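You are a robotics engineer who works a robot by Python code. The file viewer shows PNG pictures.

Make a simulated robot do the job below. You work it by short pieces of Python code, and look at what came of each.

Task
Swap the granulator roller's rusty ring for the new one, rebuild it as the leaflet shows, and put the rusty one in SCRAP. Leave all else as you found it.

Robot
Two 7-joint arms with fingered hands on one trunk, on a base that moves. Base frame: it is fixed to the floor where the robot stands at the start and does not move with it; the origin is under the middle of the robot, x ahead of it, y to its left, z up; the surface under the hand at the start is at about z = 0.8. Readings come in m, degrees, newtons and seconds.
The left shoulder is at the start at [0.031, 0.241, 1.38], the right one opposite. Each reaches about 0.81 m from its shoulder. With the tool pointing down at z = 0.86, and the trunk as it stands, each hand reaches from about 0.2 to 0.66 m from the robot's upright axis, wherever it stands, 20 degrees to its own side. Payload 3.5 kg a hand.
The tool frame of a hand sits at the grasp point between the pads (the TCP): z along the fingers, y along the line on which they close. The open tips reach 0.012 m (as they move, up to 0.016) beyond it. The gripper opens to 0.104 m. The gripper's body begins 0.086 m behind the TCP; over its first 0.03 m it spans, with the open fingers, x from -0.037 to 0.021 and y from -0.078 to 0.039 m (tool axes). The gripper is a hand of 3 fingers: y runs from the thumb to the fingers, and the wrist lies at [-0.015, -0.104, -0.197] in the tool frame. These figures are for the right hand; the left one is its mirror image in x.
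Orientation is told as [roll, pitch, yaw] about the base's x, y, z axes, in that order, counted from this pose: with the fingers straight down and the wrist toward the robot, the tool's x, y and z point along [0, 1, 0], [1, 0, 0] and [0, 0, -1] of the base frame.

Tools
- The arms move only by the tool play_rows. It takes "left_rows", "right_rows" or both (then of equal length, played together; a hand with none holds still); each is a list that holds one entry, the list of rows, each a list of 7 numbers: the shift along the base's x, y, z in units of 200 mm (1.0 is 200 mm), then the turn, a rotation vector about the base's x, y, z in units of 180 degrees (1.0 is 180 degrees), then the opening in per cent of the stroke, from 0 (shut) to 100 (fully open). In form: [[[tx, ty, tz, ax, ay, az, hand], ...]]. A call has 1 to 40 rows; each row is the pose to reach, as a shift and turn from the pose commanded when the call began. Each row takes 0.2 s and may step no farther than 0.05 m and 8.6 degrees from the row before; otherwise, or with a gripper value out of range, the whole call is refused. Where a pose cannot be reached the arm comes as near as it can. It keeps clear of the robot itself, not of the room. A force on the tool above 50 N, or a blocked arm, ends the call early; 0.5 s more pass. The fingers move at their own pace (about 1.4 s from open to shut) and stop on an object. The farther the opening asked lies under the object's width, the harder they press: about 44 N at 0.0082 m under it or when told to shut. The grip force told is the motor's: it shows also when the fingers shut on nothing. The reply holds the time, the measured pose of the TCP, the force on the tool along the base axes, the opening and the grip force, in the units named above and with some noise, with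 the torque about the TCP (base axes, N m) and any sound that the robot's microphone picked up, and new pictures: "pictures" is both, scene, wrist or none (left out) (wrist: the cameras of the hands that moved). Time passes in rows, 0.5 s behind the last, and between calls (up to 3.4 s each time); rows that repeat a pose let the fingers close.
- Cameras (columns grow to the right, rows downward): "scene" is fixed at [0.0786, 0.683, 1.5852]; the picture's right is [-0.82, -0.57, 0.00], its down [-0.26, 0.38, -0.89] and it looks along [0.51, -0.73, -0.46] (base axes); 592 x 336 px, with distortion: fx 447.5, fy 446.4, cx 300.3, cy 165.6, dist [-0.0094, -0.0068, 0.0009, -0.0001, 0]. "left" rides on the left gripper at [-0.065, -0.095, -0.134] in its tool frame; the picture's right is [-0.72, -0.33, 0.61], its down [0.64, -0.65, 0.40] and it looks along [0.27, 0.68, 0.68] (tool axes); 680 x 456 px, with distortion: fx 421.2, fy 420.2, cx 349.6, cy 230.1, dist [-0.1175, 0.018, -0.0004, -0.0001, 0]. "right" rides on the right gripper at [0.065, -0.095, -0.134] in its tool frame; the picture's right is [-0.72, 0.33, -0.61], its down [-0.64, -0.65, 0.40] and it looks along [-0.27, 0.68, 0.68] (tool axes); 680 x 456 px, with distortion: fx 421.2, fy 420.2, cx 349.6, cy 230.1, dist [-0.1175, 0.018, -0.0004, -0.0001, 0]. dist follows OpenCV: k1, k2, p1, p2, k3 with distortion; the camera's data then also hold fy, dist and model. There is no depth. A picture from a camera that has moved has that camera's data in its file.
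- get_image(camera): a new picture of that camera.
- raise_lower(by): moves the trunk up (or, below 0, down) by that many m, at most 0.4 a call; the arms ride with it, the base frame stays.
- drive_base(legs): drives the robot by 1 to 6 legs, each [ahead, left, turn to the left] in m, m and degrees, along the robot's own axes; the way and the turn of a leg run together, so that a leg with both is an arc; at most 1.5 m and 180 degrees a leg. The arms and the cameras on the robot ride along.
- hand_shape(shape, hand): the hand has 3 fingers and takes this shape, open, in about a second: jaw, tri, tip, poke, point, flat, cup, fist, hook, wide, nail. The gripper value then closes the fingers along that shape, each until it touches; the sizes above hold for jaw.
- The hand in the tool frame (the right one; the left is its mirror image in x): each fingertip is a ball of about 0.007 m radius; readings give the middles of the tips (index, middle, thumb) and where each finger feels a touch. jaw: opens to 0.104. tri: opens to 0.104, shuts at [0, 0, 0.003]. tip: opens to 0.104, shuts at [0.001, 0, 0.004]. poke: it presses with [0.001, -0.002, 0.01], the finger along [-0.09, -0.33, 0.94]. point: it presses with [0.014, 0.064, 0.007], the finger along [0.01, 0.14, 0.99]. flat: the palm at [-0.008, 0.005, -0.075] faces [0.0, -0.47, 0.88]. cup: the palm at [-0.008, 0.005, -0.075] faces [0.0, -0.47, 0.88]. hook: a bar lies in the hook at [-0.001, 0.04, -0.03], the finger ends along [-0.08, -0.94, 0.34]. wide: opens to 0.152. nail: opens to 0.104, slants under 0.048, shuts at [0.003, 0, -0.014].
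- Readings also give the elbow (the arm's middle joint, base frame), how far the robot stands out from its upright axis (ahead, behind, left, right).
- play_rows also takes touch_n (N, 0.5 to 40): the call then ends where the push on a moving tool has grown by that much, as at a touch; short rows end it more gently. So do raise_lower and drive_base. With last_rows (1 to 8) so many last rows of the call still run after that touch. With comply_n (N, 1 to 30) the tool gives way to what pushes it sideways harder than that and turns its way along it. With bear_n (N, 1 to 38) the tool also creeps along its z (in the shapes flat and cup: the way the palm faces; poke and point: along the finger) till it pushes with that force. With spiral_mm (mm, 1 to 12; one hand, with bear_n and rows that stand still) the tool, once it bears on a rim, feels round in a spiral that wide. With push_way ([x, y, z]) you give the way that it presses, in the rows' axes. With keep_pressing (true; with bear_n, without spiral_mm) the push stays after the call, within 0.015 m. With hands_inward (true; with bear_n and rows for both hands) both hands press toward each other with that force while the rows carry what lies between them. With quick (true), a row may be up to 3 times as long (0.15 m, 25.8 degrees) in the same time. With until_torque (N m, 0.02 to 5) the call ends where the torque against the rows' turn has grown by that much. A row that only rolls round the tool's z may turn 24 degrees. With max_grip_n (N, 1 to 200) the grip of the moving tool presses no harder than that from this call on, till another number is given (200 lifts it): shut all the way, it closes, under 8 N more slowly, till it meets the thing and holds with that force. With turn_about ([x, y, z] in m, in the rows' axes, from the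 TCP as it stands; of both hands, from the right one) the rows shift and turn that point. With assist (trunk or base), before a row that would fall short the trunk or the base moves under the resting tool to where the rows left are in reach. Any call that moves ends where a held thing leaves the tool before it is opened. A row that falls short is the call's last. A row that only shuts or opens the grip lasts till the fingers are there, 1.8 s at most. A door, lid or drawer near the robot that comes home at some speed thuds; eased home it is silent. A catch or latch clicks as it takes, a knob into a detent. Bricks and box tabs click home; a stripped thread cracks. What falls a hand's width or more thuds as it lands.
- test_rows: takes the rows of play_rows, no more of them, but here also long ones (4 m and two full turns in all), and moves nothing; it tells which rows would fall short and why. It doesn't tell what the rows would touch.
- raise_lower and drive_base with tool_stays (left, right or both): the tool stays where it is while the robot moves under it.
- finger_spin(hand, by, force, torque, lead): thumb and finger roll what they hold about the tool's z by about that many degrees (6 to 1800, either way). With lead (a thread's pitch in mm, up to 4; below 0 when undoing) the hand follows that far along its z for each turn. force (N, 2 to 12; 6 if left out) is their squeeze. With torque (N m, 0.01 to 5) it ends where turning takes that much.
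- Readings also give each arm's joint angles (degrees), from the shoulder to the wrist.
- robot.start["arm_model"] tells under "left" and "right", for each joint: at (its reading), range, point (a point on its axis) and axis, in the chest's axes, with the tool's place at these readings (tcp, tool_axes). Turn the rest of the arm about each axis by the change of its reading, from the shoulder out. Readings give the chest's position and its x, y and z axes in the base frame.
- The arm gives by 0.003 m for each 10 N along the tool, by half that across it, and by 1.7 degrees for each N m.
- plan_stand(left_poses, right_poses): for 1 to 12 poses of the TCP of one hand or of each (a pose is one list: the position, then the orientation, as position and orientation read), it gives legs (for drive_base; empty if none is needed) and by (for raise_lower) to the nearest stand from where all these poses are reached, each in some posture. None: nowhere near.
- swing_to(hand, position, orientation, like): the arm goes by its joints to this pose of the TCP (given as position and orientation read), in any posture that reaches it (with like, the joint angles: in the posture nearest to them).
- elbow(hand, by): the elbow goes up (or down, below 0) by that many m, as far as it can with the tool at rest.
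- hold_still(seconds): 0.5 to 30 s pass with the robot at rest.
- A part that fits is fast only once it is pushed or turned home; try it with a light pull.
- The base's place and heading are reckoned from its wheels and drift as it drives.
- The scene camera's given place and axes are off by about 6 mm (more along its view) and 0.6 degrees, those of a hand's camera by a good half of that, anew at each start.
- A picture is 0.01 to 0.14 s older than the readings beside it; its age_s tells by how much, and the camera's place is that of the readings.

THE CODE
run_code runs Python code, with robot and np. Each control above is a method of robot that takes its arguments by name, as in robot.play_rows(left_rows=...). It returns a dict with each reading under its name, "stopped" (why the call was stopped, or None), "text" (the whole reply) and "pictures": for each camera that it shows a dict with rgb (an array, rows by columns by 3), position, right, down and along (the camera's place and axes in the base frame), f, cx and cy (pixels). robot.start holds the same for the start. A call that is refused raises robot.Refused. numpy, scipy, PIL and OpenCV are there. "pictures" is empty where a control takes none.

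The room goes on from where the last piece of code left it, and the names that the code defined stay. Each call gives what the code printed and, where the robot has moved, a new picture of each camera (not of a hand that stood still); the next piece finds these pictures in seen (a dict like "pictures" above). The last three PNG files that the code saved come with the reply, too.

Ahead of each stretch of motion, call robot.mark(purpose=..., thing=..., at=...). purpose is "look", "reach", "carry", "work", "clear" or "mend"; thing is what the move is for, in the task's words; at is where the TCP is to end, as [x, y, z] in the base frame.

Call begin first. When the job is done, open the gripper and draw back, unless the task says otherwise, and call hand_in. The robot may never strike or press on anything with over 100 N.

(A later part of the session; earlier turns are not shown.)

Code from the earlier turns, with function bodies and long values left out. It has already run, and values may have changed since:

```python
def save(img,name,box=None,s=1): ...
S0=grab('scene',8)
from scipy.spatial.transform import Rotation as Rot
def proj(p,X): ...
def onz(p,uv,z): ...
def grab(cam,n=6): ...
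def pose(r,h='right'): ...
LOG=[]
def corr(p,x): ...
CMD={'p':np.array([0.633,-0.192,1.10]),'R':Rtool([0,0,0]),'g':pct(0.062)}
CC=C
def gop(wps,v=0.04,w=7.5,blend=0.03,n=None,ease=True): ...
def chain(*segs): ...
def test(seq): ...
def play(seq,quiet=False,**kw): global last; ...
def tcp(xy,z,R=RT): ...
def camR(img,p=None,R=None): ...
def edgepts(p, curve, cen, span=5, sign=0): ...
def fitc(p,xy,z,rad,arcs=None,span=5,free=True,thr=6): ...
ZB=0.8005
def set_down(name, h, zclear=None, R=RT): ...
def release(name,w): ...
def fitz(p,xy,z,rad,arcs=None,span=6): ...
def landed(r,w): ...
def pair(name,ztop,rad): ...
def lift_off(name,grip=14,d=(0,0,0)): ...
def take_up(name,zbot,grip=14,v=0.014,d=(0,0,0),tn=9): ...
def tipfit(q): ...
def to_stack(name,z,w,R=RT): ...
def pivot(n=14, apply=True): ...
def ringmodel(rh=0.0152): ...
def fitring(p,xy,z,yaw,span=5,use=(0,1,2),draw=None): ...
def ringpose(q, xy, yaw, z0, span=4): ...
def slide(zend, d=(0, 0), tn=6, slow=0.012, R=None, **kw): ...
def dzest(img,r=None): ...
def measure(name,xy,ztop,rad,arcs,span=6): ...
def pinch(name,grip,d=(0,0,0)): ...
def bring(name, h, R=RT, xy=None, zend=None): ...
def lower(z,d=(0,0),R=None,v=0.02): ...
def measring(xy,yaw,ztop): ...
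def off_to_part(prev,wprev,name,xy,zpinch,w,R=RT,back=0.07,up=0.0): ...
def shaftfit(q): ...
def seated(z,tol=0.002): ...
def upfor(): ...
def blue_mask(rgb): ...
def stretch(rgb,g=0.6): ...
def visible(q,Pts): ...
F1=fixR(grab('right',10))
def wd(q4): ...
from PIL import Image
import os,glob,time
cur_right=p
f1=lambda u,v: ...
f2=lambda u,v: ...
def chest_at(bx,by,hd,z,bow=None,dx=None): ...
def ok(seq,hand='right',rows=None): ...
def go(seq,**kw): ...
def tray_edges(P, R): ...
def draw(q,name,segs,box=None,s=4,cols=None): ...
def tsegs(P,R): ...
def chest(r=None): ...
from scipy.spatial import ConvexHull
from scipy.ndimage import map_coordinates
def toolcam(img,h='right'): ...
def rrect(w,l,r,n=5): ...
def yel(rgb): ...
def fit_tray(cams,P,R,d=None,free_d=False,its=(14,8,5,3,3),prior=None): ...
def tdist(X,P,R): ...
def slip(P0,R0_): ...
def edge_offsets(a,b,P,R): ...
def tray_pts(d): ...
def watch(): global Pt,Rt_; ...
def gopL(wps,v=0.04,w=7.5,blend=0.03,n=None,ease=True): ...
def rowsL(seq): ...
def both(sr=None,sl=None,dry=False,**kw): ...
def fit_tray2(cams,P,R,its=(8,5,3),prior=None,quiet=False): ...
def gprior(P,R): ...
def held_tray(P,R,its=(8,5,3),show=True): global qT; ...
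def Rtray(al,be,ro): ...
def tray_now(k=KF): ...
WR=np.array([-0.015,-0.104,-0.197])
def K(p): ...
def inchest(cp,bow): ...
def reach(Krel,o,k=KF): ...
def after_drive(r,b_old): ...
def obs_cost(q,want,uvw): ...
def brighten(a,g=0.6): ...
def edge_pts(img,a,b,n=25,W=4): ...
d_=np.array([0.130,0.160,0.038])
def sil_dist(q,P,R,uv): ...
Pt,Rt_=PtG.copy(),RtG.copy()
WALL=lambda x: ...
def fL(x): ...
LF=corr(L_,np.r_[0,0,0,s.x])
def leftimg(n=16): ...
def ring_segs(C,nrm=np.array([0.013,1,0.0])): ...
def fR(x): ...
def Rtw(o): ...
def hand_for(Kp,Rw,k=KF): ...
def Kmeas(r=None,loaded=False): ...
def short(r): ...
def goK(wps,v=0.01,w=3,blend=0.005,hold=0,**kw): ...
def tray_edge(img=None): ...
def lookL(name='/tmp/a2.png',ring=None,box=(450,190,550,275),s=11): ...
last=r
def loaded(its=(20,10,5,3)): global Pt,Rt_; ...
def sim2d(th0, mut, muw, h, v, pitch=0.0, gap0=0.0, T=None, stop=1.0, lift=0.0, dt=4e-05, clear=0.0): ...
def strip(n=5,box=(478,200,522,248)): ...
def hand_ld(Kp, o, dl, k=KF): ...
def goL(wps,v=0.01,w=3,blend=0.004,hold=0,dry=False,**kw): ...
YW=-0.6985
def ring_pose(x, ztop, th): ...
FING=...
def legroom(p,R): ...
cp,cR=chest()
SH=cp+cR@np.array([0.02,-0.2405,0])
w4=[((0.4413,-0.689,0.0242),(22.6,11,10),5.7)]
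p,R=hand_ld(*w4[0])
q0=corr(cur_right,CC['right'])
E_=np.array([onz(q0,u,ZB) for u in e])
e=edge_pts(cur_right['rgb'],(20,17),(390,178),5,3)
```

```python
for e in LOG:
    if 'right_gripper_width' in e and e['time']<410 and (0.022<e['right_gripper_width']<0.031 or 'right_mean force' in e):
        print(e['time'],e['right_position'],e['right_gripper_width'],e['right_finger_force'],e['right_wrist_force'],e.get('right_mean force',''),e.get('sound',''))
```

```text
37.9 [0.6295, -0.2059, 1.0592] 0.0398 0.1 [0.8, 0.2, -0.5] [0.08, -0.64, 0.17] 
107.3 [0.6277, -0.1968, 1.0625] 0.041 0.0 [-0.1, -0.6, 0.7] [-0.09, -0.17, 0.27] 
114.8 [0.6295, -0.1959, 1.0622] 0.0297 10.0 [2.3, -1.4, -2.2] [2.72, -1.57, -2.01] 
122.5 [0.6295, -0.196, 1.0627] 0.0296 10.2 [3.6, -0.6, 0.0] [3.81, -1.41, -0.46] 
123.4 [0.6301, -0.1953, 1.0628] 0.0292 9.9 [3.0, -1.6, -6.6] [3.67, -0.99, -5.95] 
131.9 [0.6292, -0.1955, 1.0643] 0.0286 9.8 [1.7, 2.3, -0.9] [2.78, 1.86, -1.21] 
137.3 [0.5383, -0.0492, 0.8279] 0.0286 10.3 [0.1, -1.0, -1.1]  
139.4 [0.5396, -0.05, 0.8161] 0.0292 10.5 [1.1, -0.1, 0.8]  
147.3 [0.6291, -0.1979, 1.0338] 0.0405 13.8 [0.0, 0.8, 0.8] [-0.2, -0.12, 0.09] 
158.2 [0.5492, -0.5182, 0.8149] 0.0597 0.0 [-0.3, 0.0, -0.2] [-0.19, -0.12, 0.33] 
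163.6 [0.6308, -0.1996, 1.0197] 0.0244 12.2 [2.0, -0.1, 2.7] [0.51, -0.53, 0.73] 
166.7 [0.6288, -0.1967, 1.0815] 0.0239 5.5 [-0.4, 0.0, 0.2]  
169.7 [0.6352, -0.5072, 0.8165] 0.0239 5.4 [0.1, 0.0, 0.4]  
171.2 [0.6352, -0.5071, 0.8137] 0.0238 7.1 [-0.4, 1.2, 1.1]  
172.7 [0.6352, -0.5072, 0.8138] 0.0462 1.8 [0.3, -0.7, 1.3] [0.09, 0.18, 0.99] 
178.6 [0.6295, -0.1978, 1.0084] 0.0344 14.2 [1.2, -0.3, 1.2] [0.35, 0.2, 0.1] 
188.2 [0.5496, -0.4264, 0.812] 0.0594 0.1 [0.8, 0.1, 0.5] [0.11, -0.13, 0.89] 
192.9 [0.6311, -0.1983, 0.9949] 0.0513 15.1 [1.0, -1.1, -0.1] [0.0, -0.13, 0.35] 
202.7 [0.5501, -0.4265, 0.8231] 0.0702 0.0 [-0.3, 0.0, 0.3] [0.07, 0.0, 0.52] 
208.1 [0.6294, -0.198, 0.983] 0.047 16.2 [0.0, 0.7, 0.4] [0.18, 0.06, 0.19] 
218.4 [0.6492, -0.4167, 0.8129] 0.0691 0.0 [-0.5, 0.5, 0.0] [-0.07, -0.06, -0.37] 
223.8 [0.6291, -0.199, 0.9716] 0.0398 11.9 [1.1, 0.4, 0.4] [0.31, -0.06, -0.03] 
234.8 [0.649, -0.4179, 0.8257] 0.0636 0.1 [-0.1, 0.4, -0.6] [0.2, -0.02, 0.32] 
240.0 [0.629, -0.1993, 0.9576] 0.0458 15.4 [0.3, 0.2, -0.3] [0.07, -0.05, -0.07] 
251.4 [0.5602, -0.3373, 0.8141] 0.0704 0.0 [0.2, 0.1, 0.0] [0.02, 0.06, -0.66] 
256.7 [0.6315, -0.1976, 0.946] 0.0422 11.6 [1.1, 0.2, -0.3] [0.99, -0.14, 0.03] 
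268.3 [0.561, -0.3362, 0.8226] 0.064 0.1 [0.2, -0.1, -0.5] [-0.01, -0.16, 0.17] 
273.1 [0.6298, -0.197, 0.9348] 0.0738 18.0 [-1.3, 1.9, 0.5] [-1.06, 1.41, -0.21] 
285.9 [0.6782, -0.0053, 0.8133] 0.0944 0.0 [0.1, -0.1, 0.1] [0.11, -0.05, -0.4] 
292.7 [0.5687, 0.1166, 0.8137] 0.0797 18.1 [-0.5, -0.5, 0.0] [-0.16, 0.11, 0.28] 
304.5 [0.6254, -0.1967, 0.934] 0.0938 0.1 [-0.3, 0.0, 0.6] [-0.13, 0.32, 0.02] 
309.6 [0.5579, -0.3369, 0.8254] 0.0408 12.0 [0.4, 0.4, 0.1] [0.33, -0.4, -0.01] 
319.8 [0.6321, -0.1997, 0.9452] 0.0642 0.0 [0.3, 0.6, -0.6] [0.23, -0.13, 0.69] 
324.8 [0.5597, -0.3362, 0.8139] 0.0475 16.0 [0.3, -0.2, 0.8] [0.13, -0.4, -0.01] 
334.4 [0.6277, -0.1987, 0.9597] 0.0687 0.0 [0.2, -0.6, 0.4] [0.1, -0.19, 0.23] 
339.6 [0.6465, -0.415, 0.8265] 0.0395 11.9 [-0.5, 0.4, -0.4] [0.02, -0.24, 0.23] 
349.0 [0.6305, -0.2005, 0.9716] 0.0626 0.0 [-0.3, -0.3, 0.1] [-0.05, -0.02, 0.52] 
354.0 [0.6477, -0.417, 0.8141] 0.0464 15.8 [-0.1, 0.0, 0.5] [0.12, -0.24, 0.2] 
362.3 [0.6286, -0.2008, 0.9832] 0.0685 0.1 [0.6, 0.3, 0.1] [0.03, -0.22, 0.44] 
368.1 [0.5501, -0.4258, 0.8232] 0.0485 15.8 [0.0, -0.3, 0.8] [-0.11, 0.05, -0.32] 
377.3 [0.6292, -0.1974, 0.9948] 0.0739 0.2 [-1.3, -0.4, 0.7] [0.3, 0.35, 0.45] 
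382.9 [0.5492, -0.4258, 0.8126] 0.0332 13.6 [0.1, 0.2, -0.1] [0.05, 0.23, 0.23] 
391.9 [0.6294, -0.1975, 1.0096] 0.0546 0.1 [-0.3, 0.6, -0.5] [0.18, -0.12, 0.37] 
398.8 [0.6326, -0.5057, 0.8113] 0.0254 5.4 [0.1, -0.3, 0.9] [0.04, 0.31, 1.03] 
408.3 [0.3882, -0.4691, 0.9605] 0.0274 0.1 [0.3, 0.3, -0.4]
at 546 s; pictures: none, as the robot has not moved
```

```python
w5=[((0.4420,-0.690,0.0195),(19.8,12,10),5.3)]
w6=[((0.433,-0.690,0.0235),(21,17,11),5.3),((0.412,-0.6897,0.042),(24,20,13),5.3)]
for a in w5+w6:
    p,R=hand_ld(*a);w=p+R@WR;Rw_=Rtw(a[1]);print('e1n %.1f e2n %.1f'%(np.degrees(np.arcsin(Rw_[1,1])),np.degrees(np.arcsin(-Rw_[1,0]))),'leg',legroom(p,R),'d',round(np.linalg.norm(w-SH),4),np.round(w,3))
goL(w5+w6,dry=True)
robot.mark(purpose='mend',thing='blue ring',at=list(map(float,hand_ld(*w6[-1])[0])))
r=goL(w5,v=0.002,w=1);Kp,Rw=loaded();SH_=[];strip(3,box=(462,200,522,262))
r=goL(w6,v=0.003,w=1.5,hold=2);Kp,Rw=loaded();strip(3,box=(462,200,522,262))
```

```text
e1n 16.7 e2n 15.9 leg -1.7 d 0.574 [ 0.389 -0.468  0.329]
e1n 16.1 e2n 21.4 leg -4.8 d 0.5752 [ 0.408 -0.46   0.331]
e1n 16.9 e2n 25.5 leg 4.0 d 0.5668 [ 0.417 -0.447  0.341]
in reach 7 wrist [ 0.417 -0.447  0.341]
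   err [-2.4  1.   0.3]
t 547.2 K [ 0.4374 -0.7017  0.0292] low 0.0131 F [-2.3, 2.3, -1.2] T [0.05, -0.03, 0.09] stopped None elbow [0.3069, -0.4791, 0.5958] 
tray fit n 148 median res 0.33
loaded K [ 0.4395 -0.6899  0.0188] low 0.0059 e1n 16.7 e2n 16.3
slip at grip (tray axes, mm) [ 0.78 -1.05 -0.02] turn [ 5.51 -0.46 -0.2 ]
   err [ 0.5 -0.1  1.9]
t 550.1 K [ 0.4087 -0.7016  0.0542] low 0.0356 F [-0.06, -0.47, -1.66] T [0.03, -0.06, 0.02] stopped None elbow [0.3049, -0.4739, 0.597] 
tray fit n 156 median res 0.32
loaded K [ 0.4111 -0.6946  0.0456] low 0.029 e1n 18.5 e2n 25.8
slip at grip (tray axes, mm) [ 0.5  -1.07 -0.01] turn [ 3.76 -0.4   0.02]
at 550 s; pictures: scene, right, a1.png, a2.png
```

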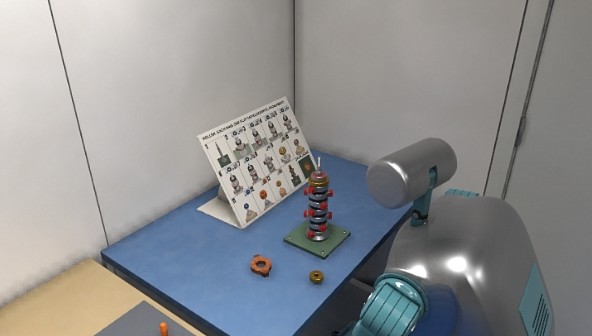

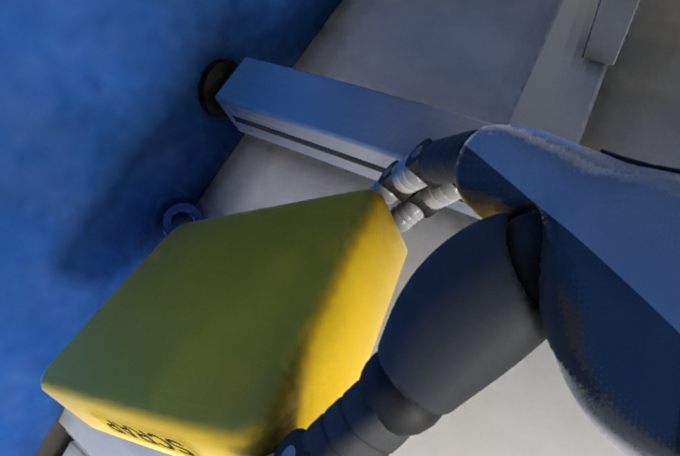

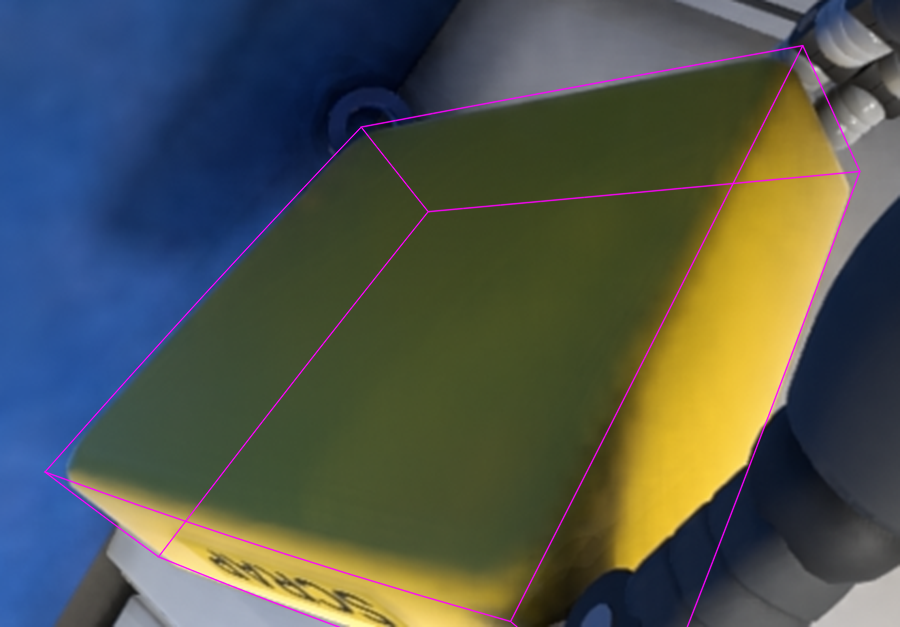

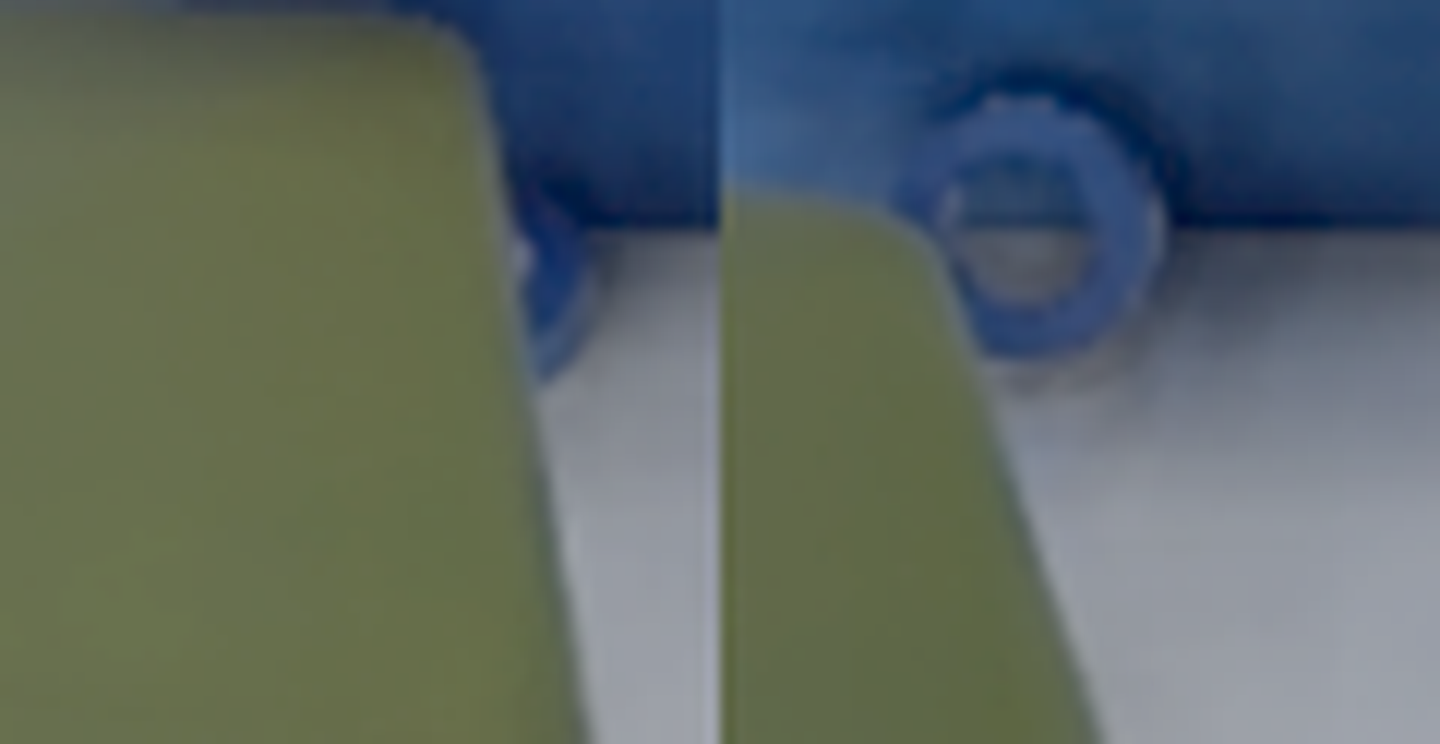

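```python
qL_=leftimg(40);Rimg=grab('right',30);pm,Rm=pose(last);qR_=camR(Rimg,pm,Rm)
def lean_pose(x,th,ps,yw=None):
    yw=YW if yw is None else yw
    t,s_=np.radians(th),np.radians(ps);nrm=np.array([np.cos(t)*np.sin(s_),np.cos(t)*np.cos(s_),np.sin(t)])
    ext=lambda d:0.005*abs(nrm@d)+0.0145*np.sqrt(1-(nrm@d)**2)
    return np.array([x,yw+ext(np.array([0,1.0,0])),ext(np.array([0,0,1.0]))]),nrm
def show_ring(cands,boxL=(480,198,518,238),boxR=(155,192,212,245)):
    rowsL_,rowsR_=[],[]
    for c in cands:
        segs=[] if c is None else ring_segs(*c)
        for q,box,out,g in ((qL_,boxL,rowsL_,0.55),(qR_,boxR,rowsR_,0.45)):
            q2=dict(q);q2['rgb']=brighten(q['rgb'],g);draw(q2,'/tmp/t.png',segs,box=box,s=380/(box[2]-box[0]));out.append(np.array(Image.open('/tmp/t.png'))[:,:379])
    Image.fromarray(np.vstack([np.hstack(rowsL_),np.hstack(rowsR_)])).save('/tmp/a2.png');os.remove('/tmp/t.png')
show_ring([None,lean_pose(0.441,30,0),lean_pose(0.441,42,0),lean_pose(0.441,54,0)])
```

```text
at 550 s; pictures: a2.png
```

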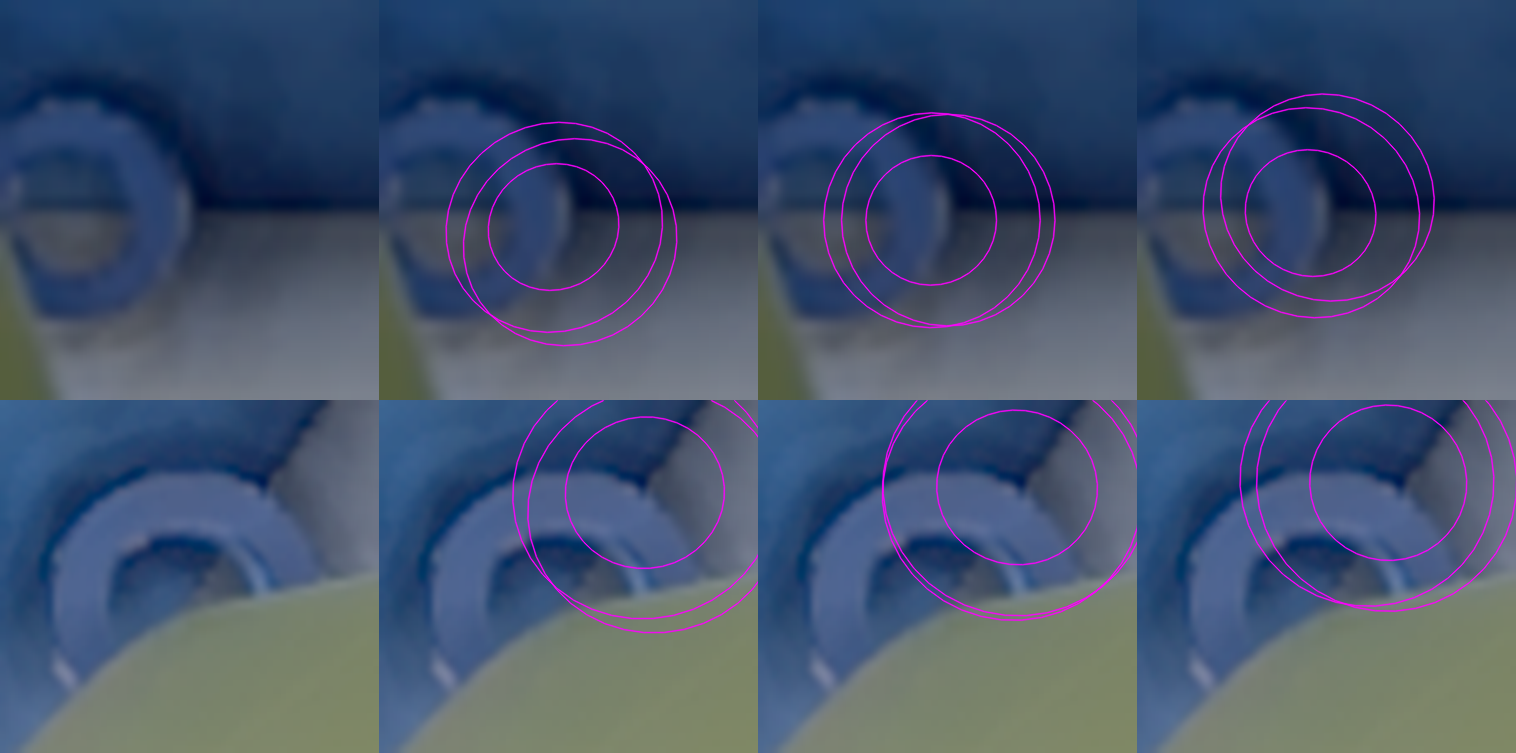

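```python
from scipy.ndimage import gaussian_filter
def ring_cost(q,C,nrm,mask,G):
    a=np.cross(nrm,[0,0,1.0]);a/=np.linalg.norm(a);b=np.cross(a,nrm);th=np.linspace(0,2*np.pi,60,endpoint=False)[:,None];c=np.cos(th)*a+np.sin(th)*b;tot=0
    for rad in (0.0143,0.0089):
        u0=proj(q,C+nrm*0.005+c*(rad-0.0008));u1=proj(q,C+nrm*0.005+c*(rad+0.0008));ok_=mask(u0)&mask(u1)
        d=np.stack([map_coordinates(G[...,k],u1[:,::-1].T,order=1)-map_coordinates(G[...,k],u0[:,::-1].T,order=1) for k in range(3)],1)
        tot+=(np.sqrt(np.linalg.norm(d,axis=1))*ok_).sum()
    return tot
def traymask(q):
    u=proj(q,pm+Rm@Pt+tray_pts(d_)@(Rm@Rt_).T);h=ConvexHull(u)
    return lambda uv:(np.c_[uv,np.ones(len(uv))]@h.equations.T).max(1)>2.5
GL=gaussian_filter(np.log(qL_['rgb']+10.0),(0.4,0.4,0));GR=gaussian_filter(np.log(qR_['rgb']+10.0),(0.6,0.6,0));mL_,mR_=traymask(qL_),traymask(qR_)
from scipy.optimize import minimize
for nm,ws in (('left',(1,0)),('right',(0,1)),('both',(1,1))):
    f=lambda x:-(ws[0]*ring_cost(qL_,*lean_pose(x[0]/1000,x[1],x[2]),mL_,GL)+ws[1]*ring_cost(qR_,*lean_pose(x[0]/1000,x[1],x[2]),mR_,GR))
    g=min(([x,t,s_] for x in (424,425.5,427,428.5) for t in range(30,62,5) for s_ in (-20,-10,0,10,20)),key=f)
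    s=minimize(f,g,method='Nelder-Mead',options=dict(initial_simplex=np.array(g)+np.vstack([np.zeros(3),np.diag([0.7,3,5])])));print(nm,np.round(s.x,1),round(s.fun,1))
xr=s.x
show_ring([None,lean_pose(xr[0]/1000,xr[1],xr[2]),lean_pose(xr[0]/1000,40,0),lean_pose(xr[0]/1000,52,0)],boxL=(470,200,505,238),boxR=(155,195,212,248))
```

```text
left [429.4  54.8  -5.6] -56.6
right [425.7  36.2   0.1] -51.1
both [425.6  44.3  19.4] -92.3
at 550 s; pictures: a2.png
```

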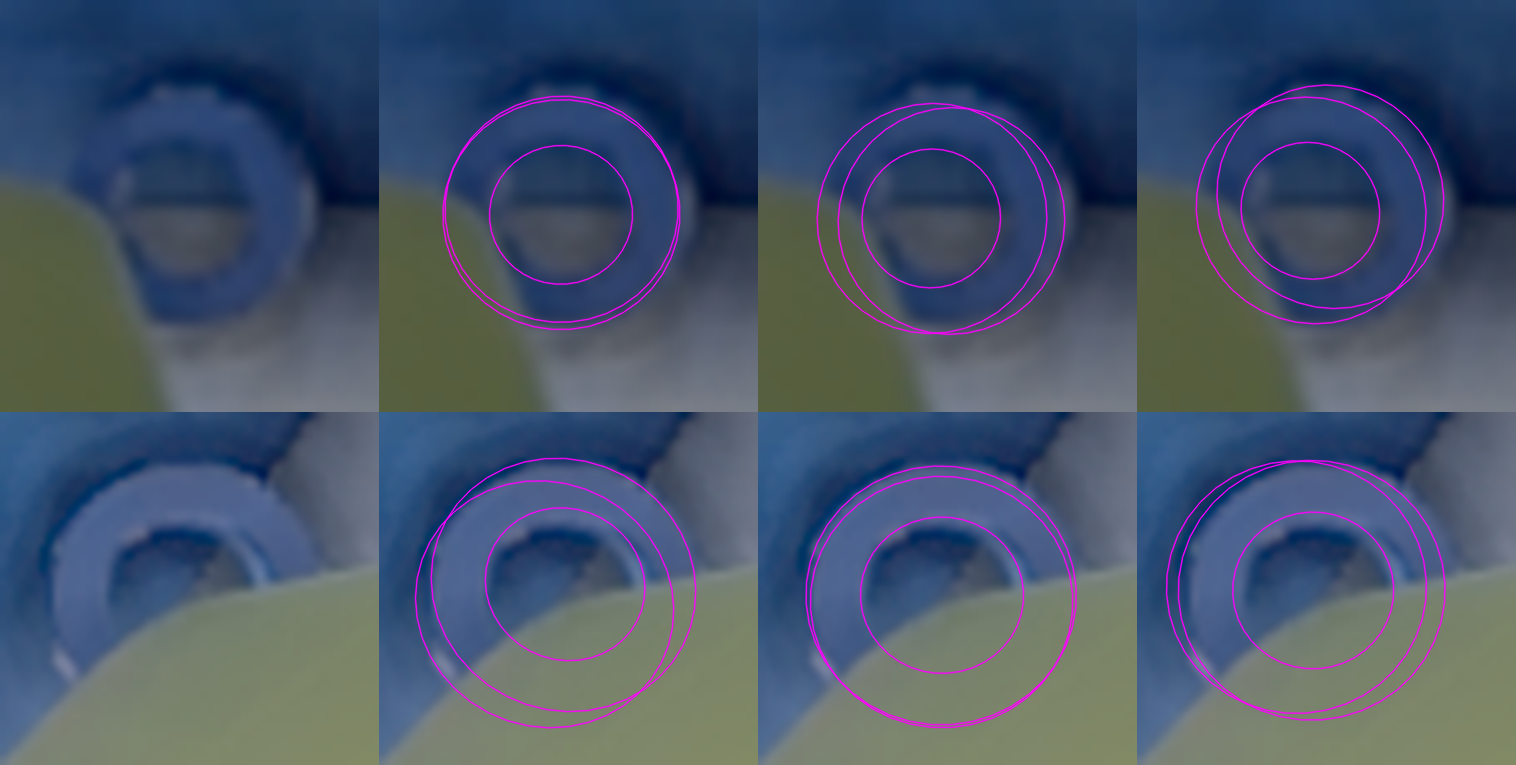

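```python
t0=time.time()
TH0=np.array([40,45,50])[:,None,None,None];MM=np.array([(0.15,0.5),(0.3,0.35),(0.3,0.6),(0.15,1.0),(0.3,1.0),(0.5,0.5),(0.5,1.0)]);HH=np.array([3,4,5,6])[None,None,:,None];VV=np.array([20,40,70,110])[None,None,None,:]
okk,thf,yf=sim2d(TH0,MM[:,0][None,:,None,None],MM[:,1][None,:,None,None],HH,VV,dt=5e-5)
print(time.time()-t0)
for ih,hh in enumerate(HH.ravel()):
    print('h',hh,' columns: (mu_t,mu_w)',MM.tolist(),'each with v',VV.ravel())
    for i,t_ in enumerate(TH0.ravel()): print('  th',t_,'  '.join(''.join('#' if okk[i,j,ih,k] else ('u' if abs(thf[i,j,ih,k])<25 else 'F') for k in range(4)) for j in range(len(MM))))
```

```text
80.02347993850708
h 3  columns: (mu_t,mu_w) [[0.15, 0.5], [0.3, 0.35], [0.3, 0.6], [0.15, 1.0], [0.3, 1.0], [0.5, 0.5], [0.5, 1.0]] each with v [ 20  40  70 110]
  th 40 ####  ####  ####  ####  ####  ####  #u##
  th 45 ####  ####  ####  ####  ####  ####  ####
  th 50 ####  ####  ####  ####  ####  ####  ####
h 4  columns: (mu_t,mu_w) [[0.15, 0.5], [0.3, 0.35], [0.3, 0.6], [0.15, 1.0], [0.3, 1.0], [0.5, 0.5], [0.5, 1.0]] each with v [ 20  40  70 110]
  th 40 ####  ####  ####  ####  ####  ####  ####
  th 45 ####  ####  ####  ####  ####  ####  ####
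  th 50 ####  ####  ##u#  ####  #F##  ####  ####
h 5  columns: (mu_t,mu_w) [[0.15, 0.5], [0.3, 0.35], [0.3, 0.6], [0.15, 1.0], [0.3, 1.0], [0.5, 0.5], [0.5, 1.0]] each with v [ 20  40  70 110]
  th 40 ####  ####  ####  FFFF  ####  ####  ####
  th 45 ####  ####  ####  F##F  ####  ####  ####
  th 50 ####  ####  uu##  ####  F###  ####  ####
h 6  columns: (mu_t,mu_w) [[0.15, 0.5], [0.3, 0.35], [0.3, 0.6], [0.15, 1.0], [0.3, 1.0], [0.5, 0.5], [0.5, 1.0]] each with v [ 20  40  70 110]
  th 40 ####  ####  ###u  FFF#  ####  ####  ####
  th 45 ####  ####  uu##  FF##  ####  ####  ####
  th 50 #u##  ####  u#F#  ####  ####  u##F  ####
at 550 s; pictures: none, as the robot has not moved
```

```python
PtN,RtN=Pt.copy(),Rt_.copy();PtG,RtG=Pt.copy(),Rt_.copy()
wv=[((0.422,-0.660,0.044),(14,11,8),0),((0.457,-0.6234,0.012),(0.8,0,0.6),0)]
seq=gop([(*hand_ld(*a),70) for a in wv],v=0.012,w=3,blend=0.01)
print('leg',min(legroom(p,R) for p,R,g in seq),'ring',min(tdist(np.array([0.427,-0.6847,0.0138]),p+R@PtN,R@RtN)[0] for p,R,g in seq)-0.0153)
assert min(legroom(p,R) for p,R,g in seq)>3
robot.mark(purpose='mend',thing='blue ring',at=list(map(float,seq[-1][0])))
r=goL(wv,v=0.012,w=3,blend=0.01,hold=2);print(r['stands out']);Kp,Rw=loaded();print(np.round(Rw,4))
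q=leftimg();save(brighten(q['rgb']),'/tmp/a2.png',box=(380,150,600,320),s=5)
```

```text
leg 5.2 ring 0.010642291810268894
   err [ 0.4 -1.7  2.1]
t 553.5 K [ 0.4574 -0.625   0.0162] low 0.0156 F [0.45, -0.24, -0.59] T [0.0, 0.01, 0.03] stopped None elbow [0.2336, -0.551, 0.6244] 
[0.473, 0.24, 0.296, 0.424]
tray fit n 141 median res 0.23
loaded K [ 0.4573 -0.629   0.015 ] low 0.0134 e1n 2.4 e2n 0.5
slip at grip (tray axes, mm) [ 0.1   0.28 -0.16] turn [-1.6   0.15 -0.1 ]
[[ 0.9999  0.0125 -0.0078]
 [-0.0084  0.0424 -0.9991]
 [-0.0121  0.999   0.0425]]
at 553 s; pictures: scene, right, a1.png, a2.png
```

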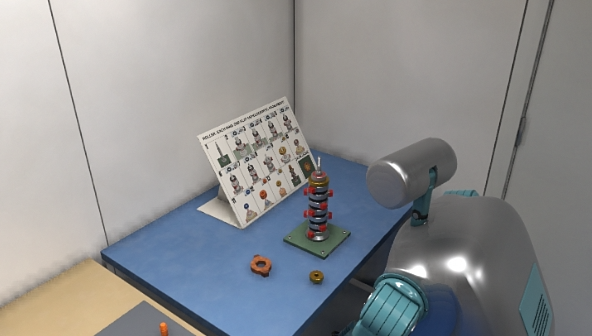

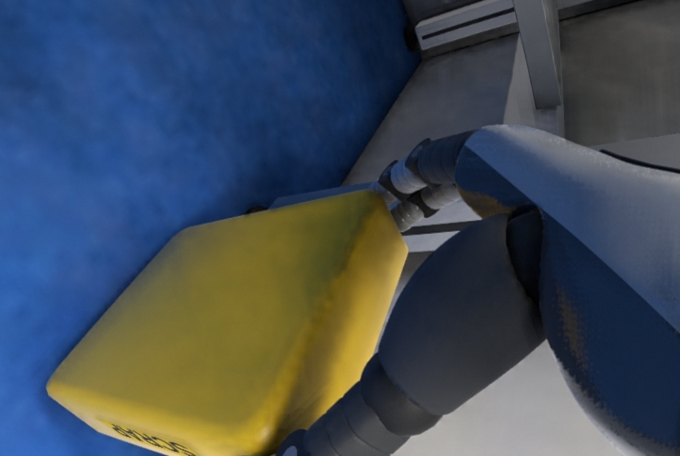

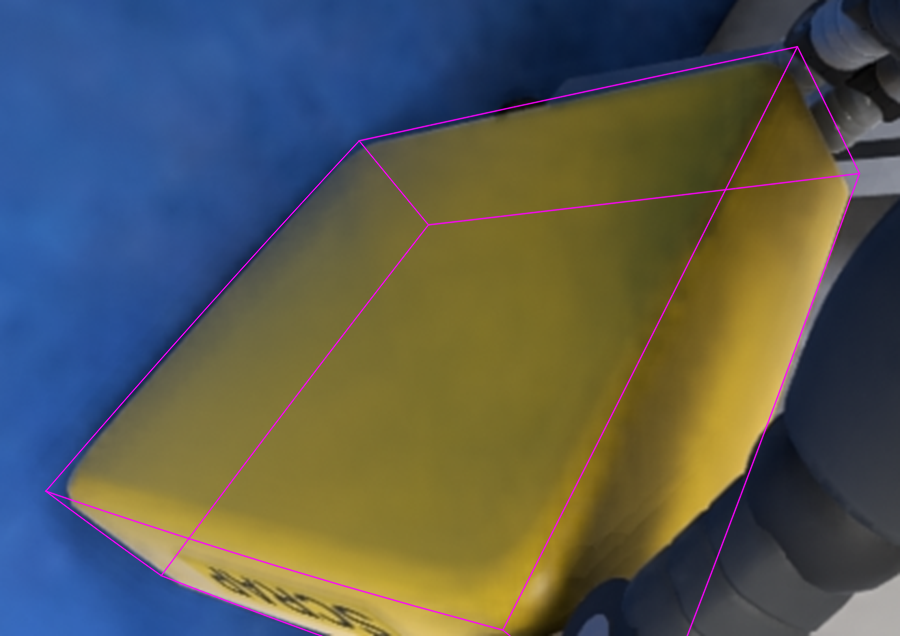

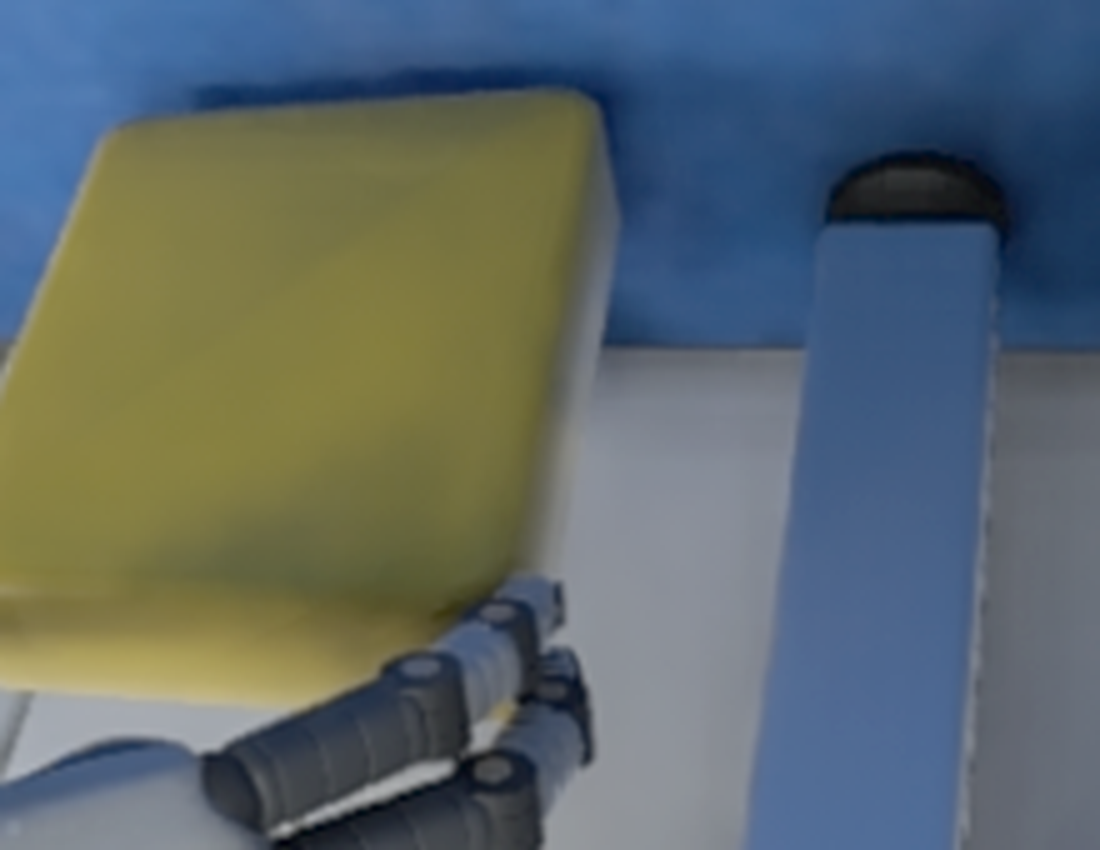

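```python
PtN,RtN=Pt.copy(),Rt_.copy()
OV=(0.7,0,0.5)
robot.mark(purpose='mend',thing='blue ring',at=list(map(float,hand_ld((0.457,-0.638,0.0),OV,0)[0])))
r=goL([((0.457,-0.637,0.005),OV,0)],v=0.004,w=1)
p0=CMD['p'].copy();seq=[(p0-[0,0,0.0007*k],CMD['R'],70) for k in range(1,15)]
print(ok(seq));r=play(seq,quiet=True,touch_n=1.8);short(r)
r=robot.hold_still(seconds=1.0);last=r;short(r);print(r['stands out']);Kp,Rw=loaded();print(np.round(Rw,4))
```

```text
err [ 0.4 -1.1  1.4]
t 554.9 K [ 0.4571 -0.6393  0.0085] low 0.0077 F [-0.7, 0.6, -1.1] T [-0.01, -0.01, 0.01] stopped None elbow [0.2505, -0.5528, 0.6243] 
True
STOPPED at [ 0.3976 -0.6156  0.1528] off line 0.001
t 557.4 K [ 0.4564 -0.6393  0.0024] low 0.0016 F [-0.5, 0.1, -0.1] T [0.0, -0.02, -0.04] stopped stopped in row 10 (right hand): the force on the tool changed by as much as was asked; the commanded pose now lies on the row's line, as far along as the tool got elbow [0.2545, -0.5443, 0.6174] 
t 558.4 K [ 0.4576 -0.6393  0.0028] low 0.002 F [-0.24, -0.44, -0.33] T [-0.04, -0.11, -0.02] stopped None elbow [0.2545, -0.5443, 0.6174] 
[0.473, 0.24, 0.296, 0.438]
tray fit n 147 median res 0.28
loaded K [ 0.458  -0.6386  0.0008] low 0.0002 e1n 0.8 e2n 1.1
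slip at grip (tray axes, mm) [ 0.05 -0.08  0.03] turn [ 0.33 -0.18  0.15]
[[ 0.9998  0.0029 -0.0188]
 [-0.0189  0.014  -0.9997]
 [-0.0026  0.9999  0.014 ]]
at 558 s; pictures: scene, right, a1.png
```

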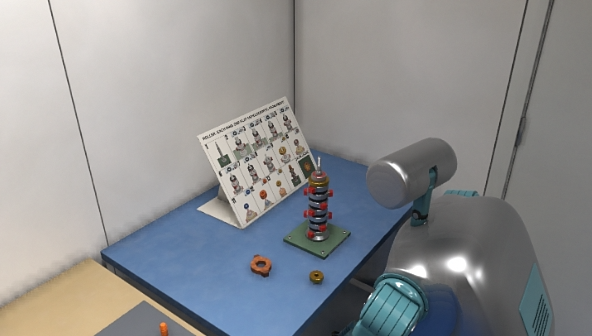

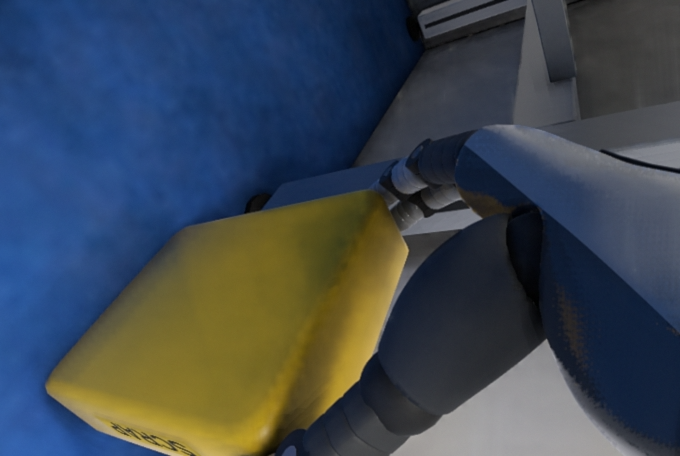

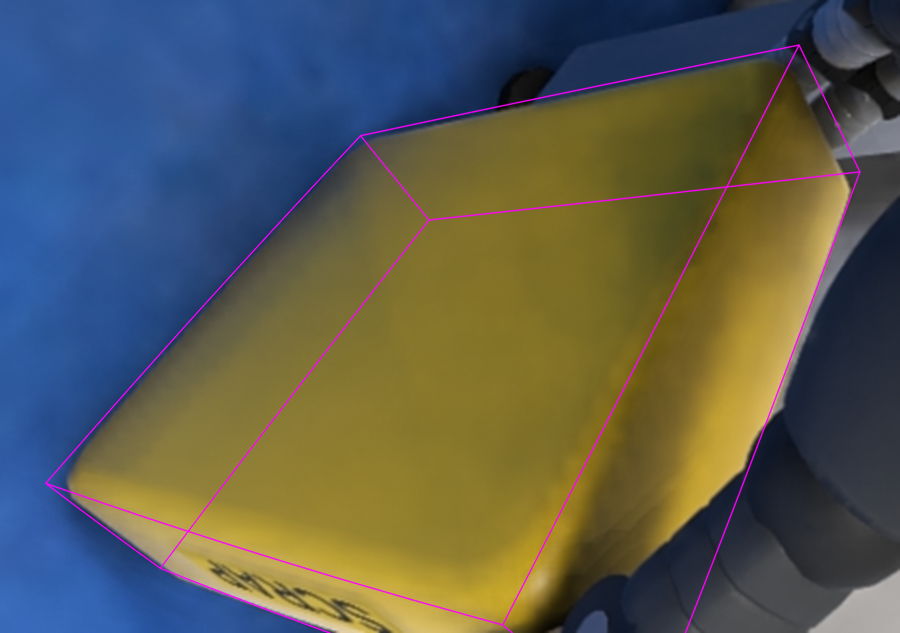

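```python
z0=np.mean([last['right_position'][2]])
r=robot.raise_lower(by=0.001);last=r;short(r)
r=robot.hold_still(seconds=1.0);last=r;short(r);print('dz',r['right_position'][2]-z0,r['chest position']);Kp,Rw=loaded()
```

```text
t 559.1 K [ 0.456  -0.6382  0.0033] low 0.0027 F [-0.5, 0.4, -1.4] T [0.01, -0.03, -0.02] stopped None elbow [0.2567, -0.5534, 0.6223] 
t 560.1 K [ 0.456  -0.6379  0.0033] low 0.0028 F [0.02, 0.09, -1.32] T [-0.04, -0.02, 0.01] stopped None elbow [0.2567, -0.5534, 0.6223] 
dz 0.0010000000000000009 [0.2924, -0.1998, 0.9078]
tray fit n 147 median res 0.27
loaded K [ 0.4561 -0.6366  0.001 ] low 0.0008 e1n 0.3 e2n 0.5
slip at grip (tray axes, mm) [ 0.07 -0.09  0.13] turn [ 0.44  0.22 -0.04]
at 560 s; pictures: scene, a1.png
```

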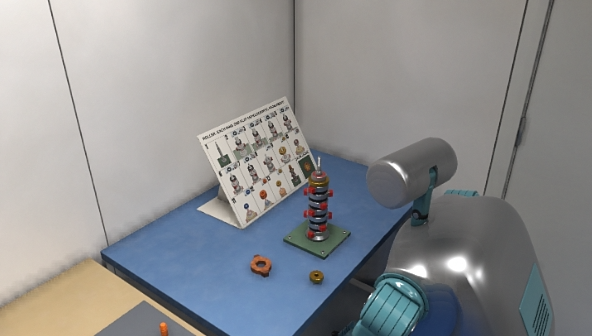

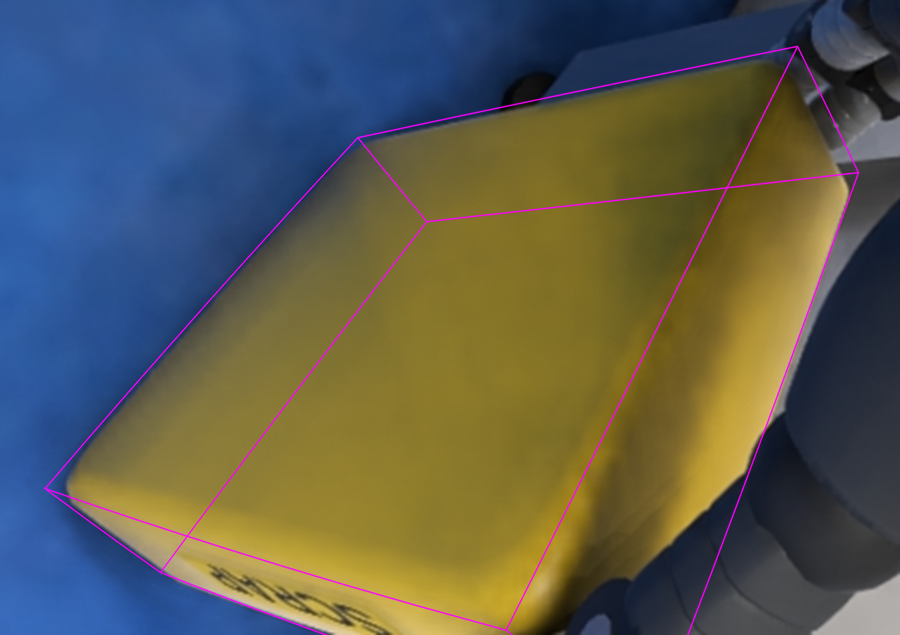

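```python
LF0=dict(LF);LP0=pose(last,'left')
def after_base(r):
    global LF,last
    last=r
    p1,R1=pose(r,'left');p0,R0_=LP0;dR=Rot.from_euler('z',Rot.from_matrix(R1@R0_.T).as_rotvec()[2]).as_matrix()
    LF=dict(LF0);LF['position']=p1+dR@(np.array(LF0['position'])-p0)
    for k in ('right','down','along'): LF[k]=dR@np.array(LF0[k])
    after_drive(r,np.zeros(3))
robot.mark(purpose='mend',thing='blue ring',at=list(map(float,CMD['p']+[0,-0.057,0])))
r=robot.drive_base(legs=[[0,-0.024,0]]);after_base(r);short(r);print(r['robot x, y, heading'],r['stands out']);Kp,Rw=loaded()
q=leftimg();q['rgb']=brighten(q['rgb']);pm,Rm=pose(r)
draw(q,'/tmp/a2.png',tsegs(pm+Rm@Pt,Rm@Rt_)+[[[0.3,WALL(0.3)+0.002,0],[0.7,WALL(0.7)+0.002,0]]],box=(380,170,640,330),s=5)
```

```text
t 561.1 K [ 0.4568 -0.6605  0.0039] low 0.0034 F [0.3, 0.2, -1.2] T [0.02, -0.01, 0.0] stopped None elbow [0.2588, -0.5753, 0.6241] 
[0.1228, -0.2276, 0.4] [0.473, 0.24, 0.296, 0.438]
tray fit n 148 median res 0.26
loaded K [ 0.4571 -0.6597  0.0019] low 0.0017 e1n 0.4 e2n 0.9
slip at grip (tray axes, mm) [ 0.04  0.01 -0.16] turn [ 0.34 -0.2   0.12]
at 561 s; pictures: scene, right, left, a1.png, a2.png
```

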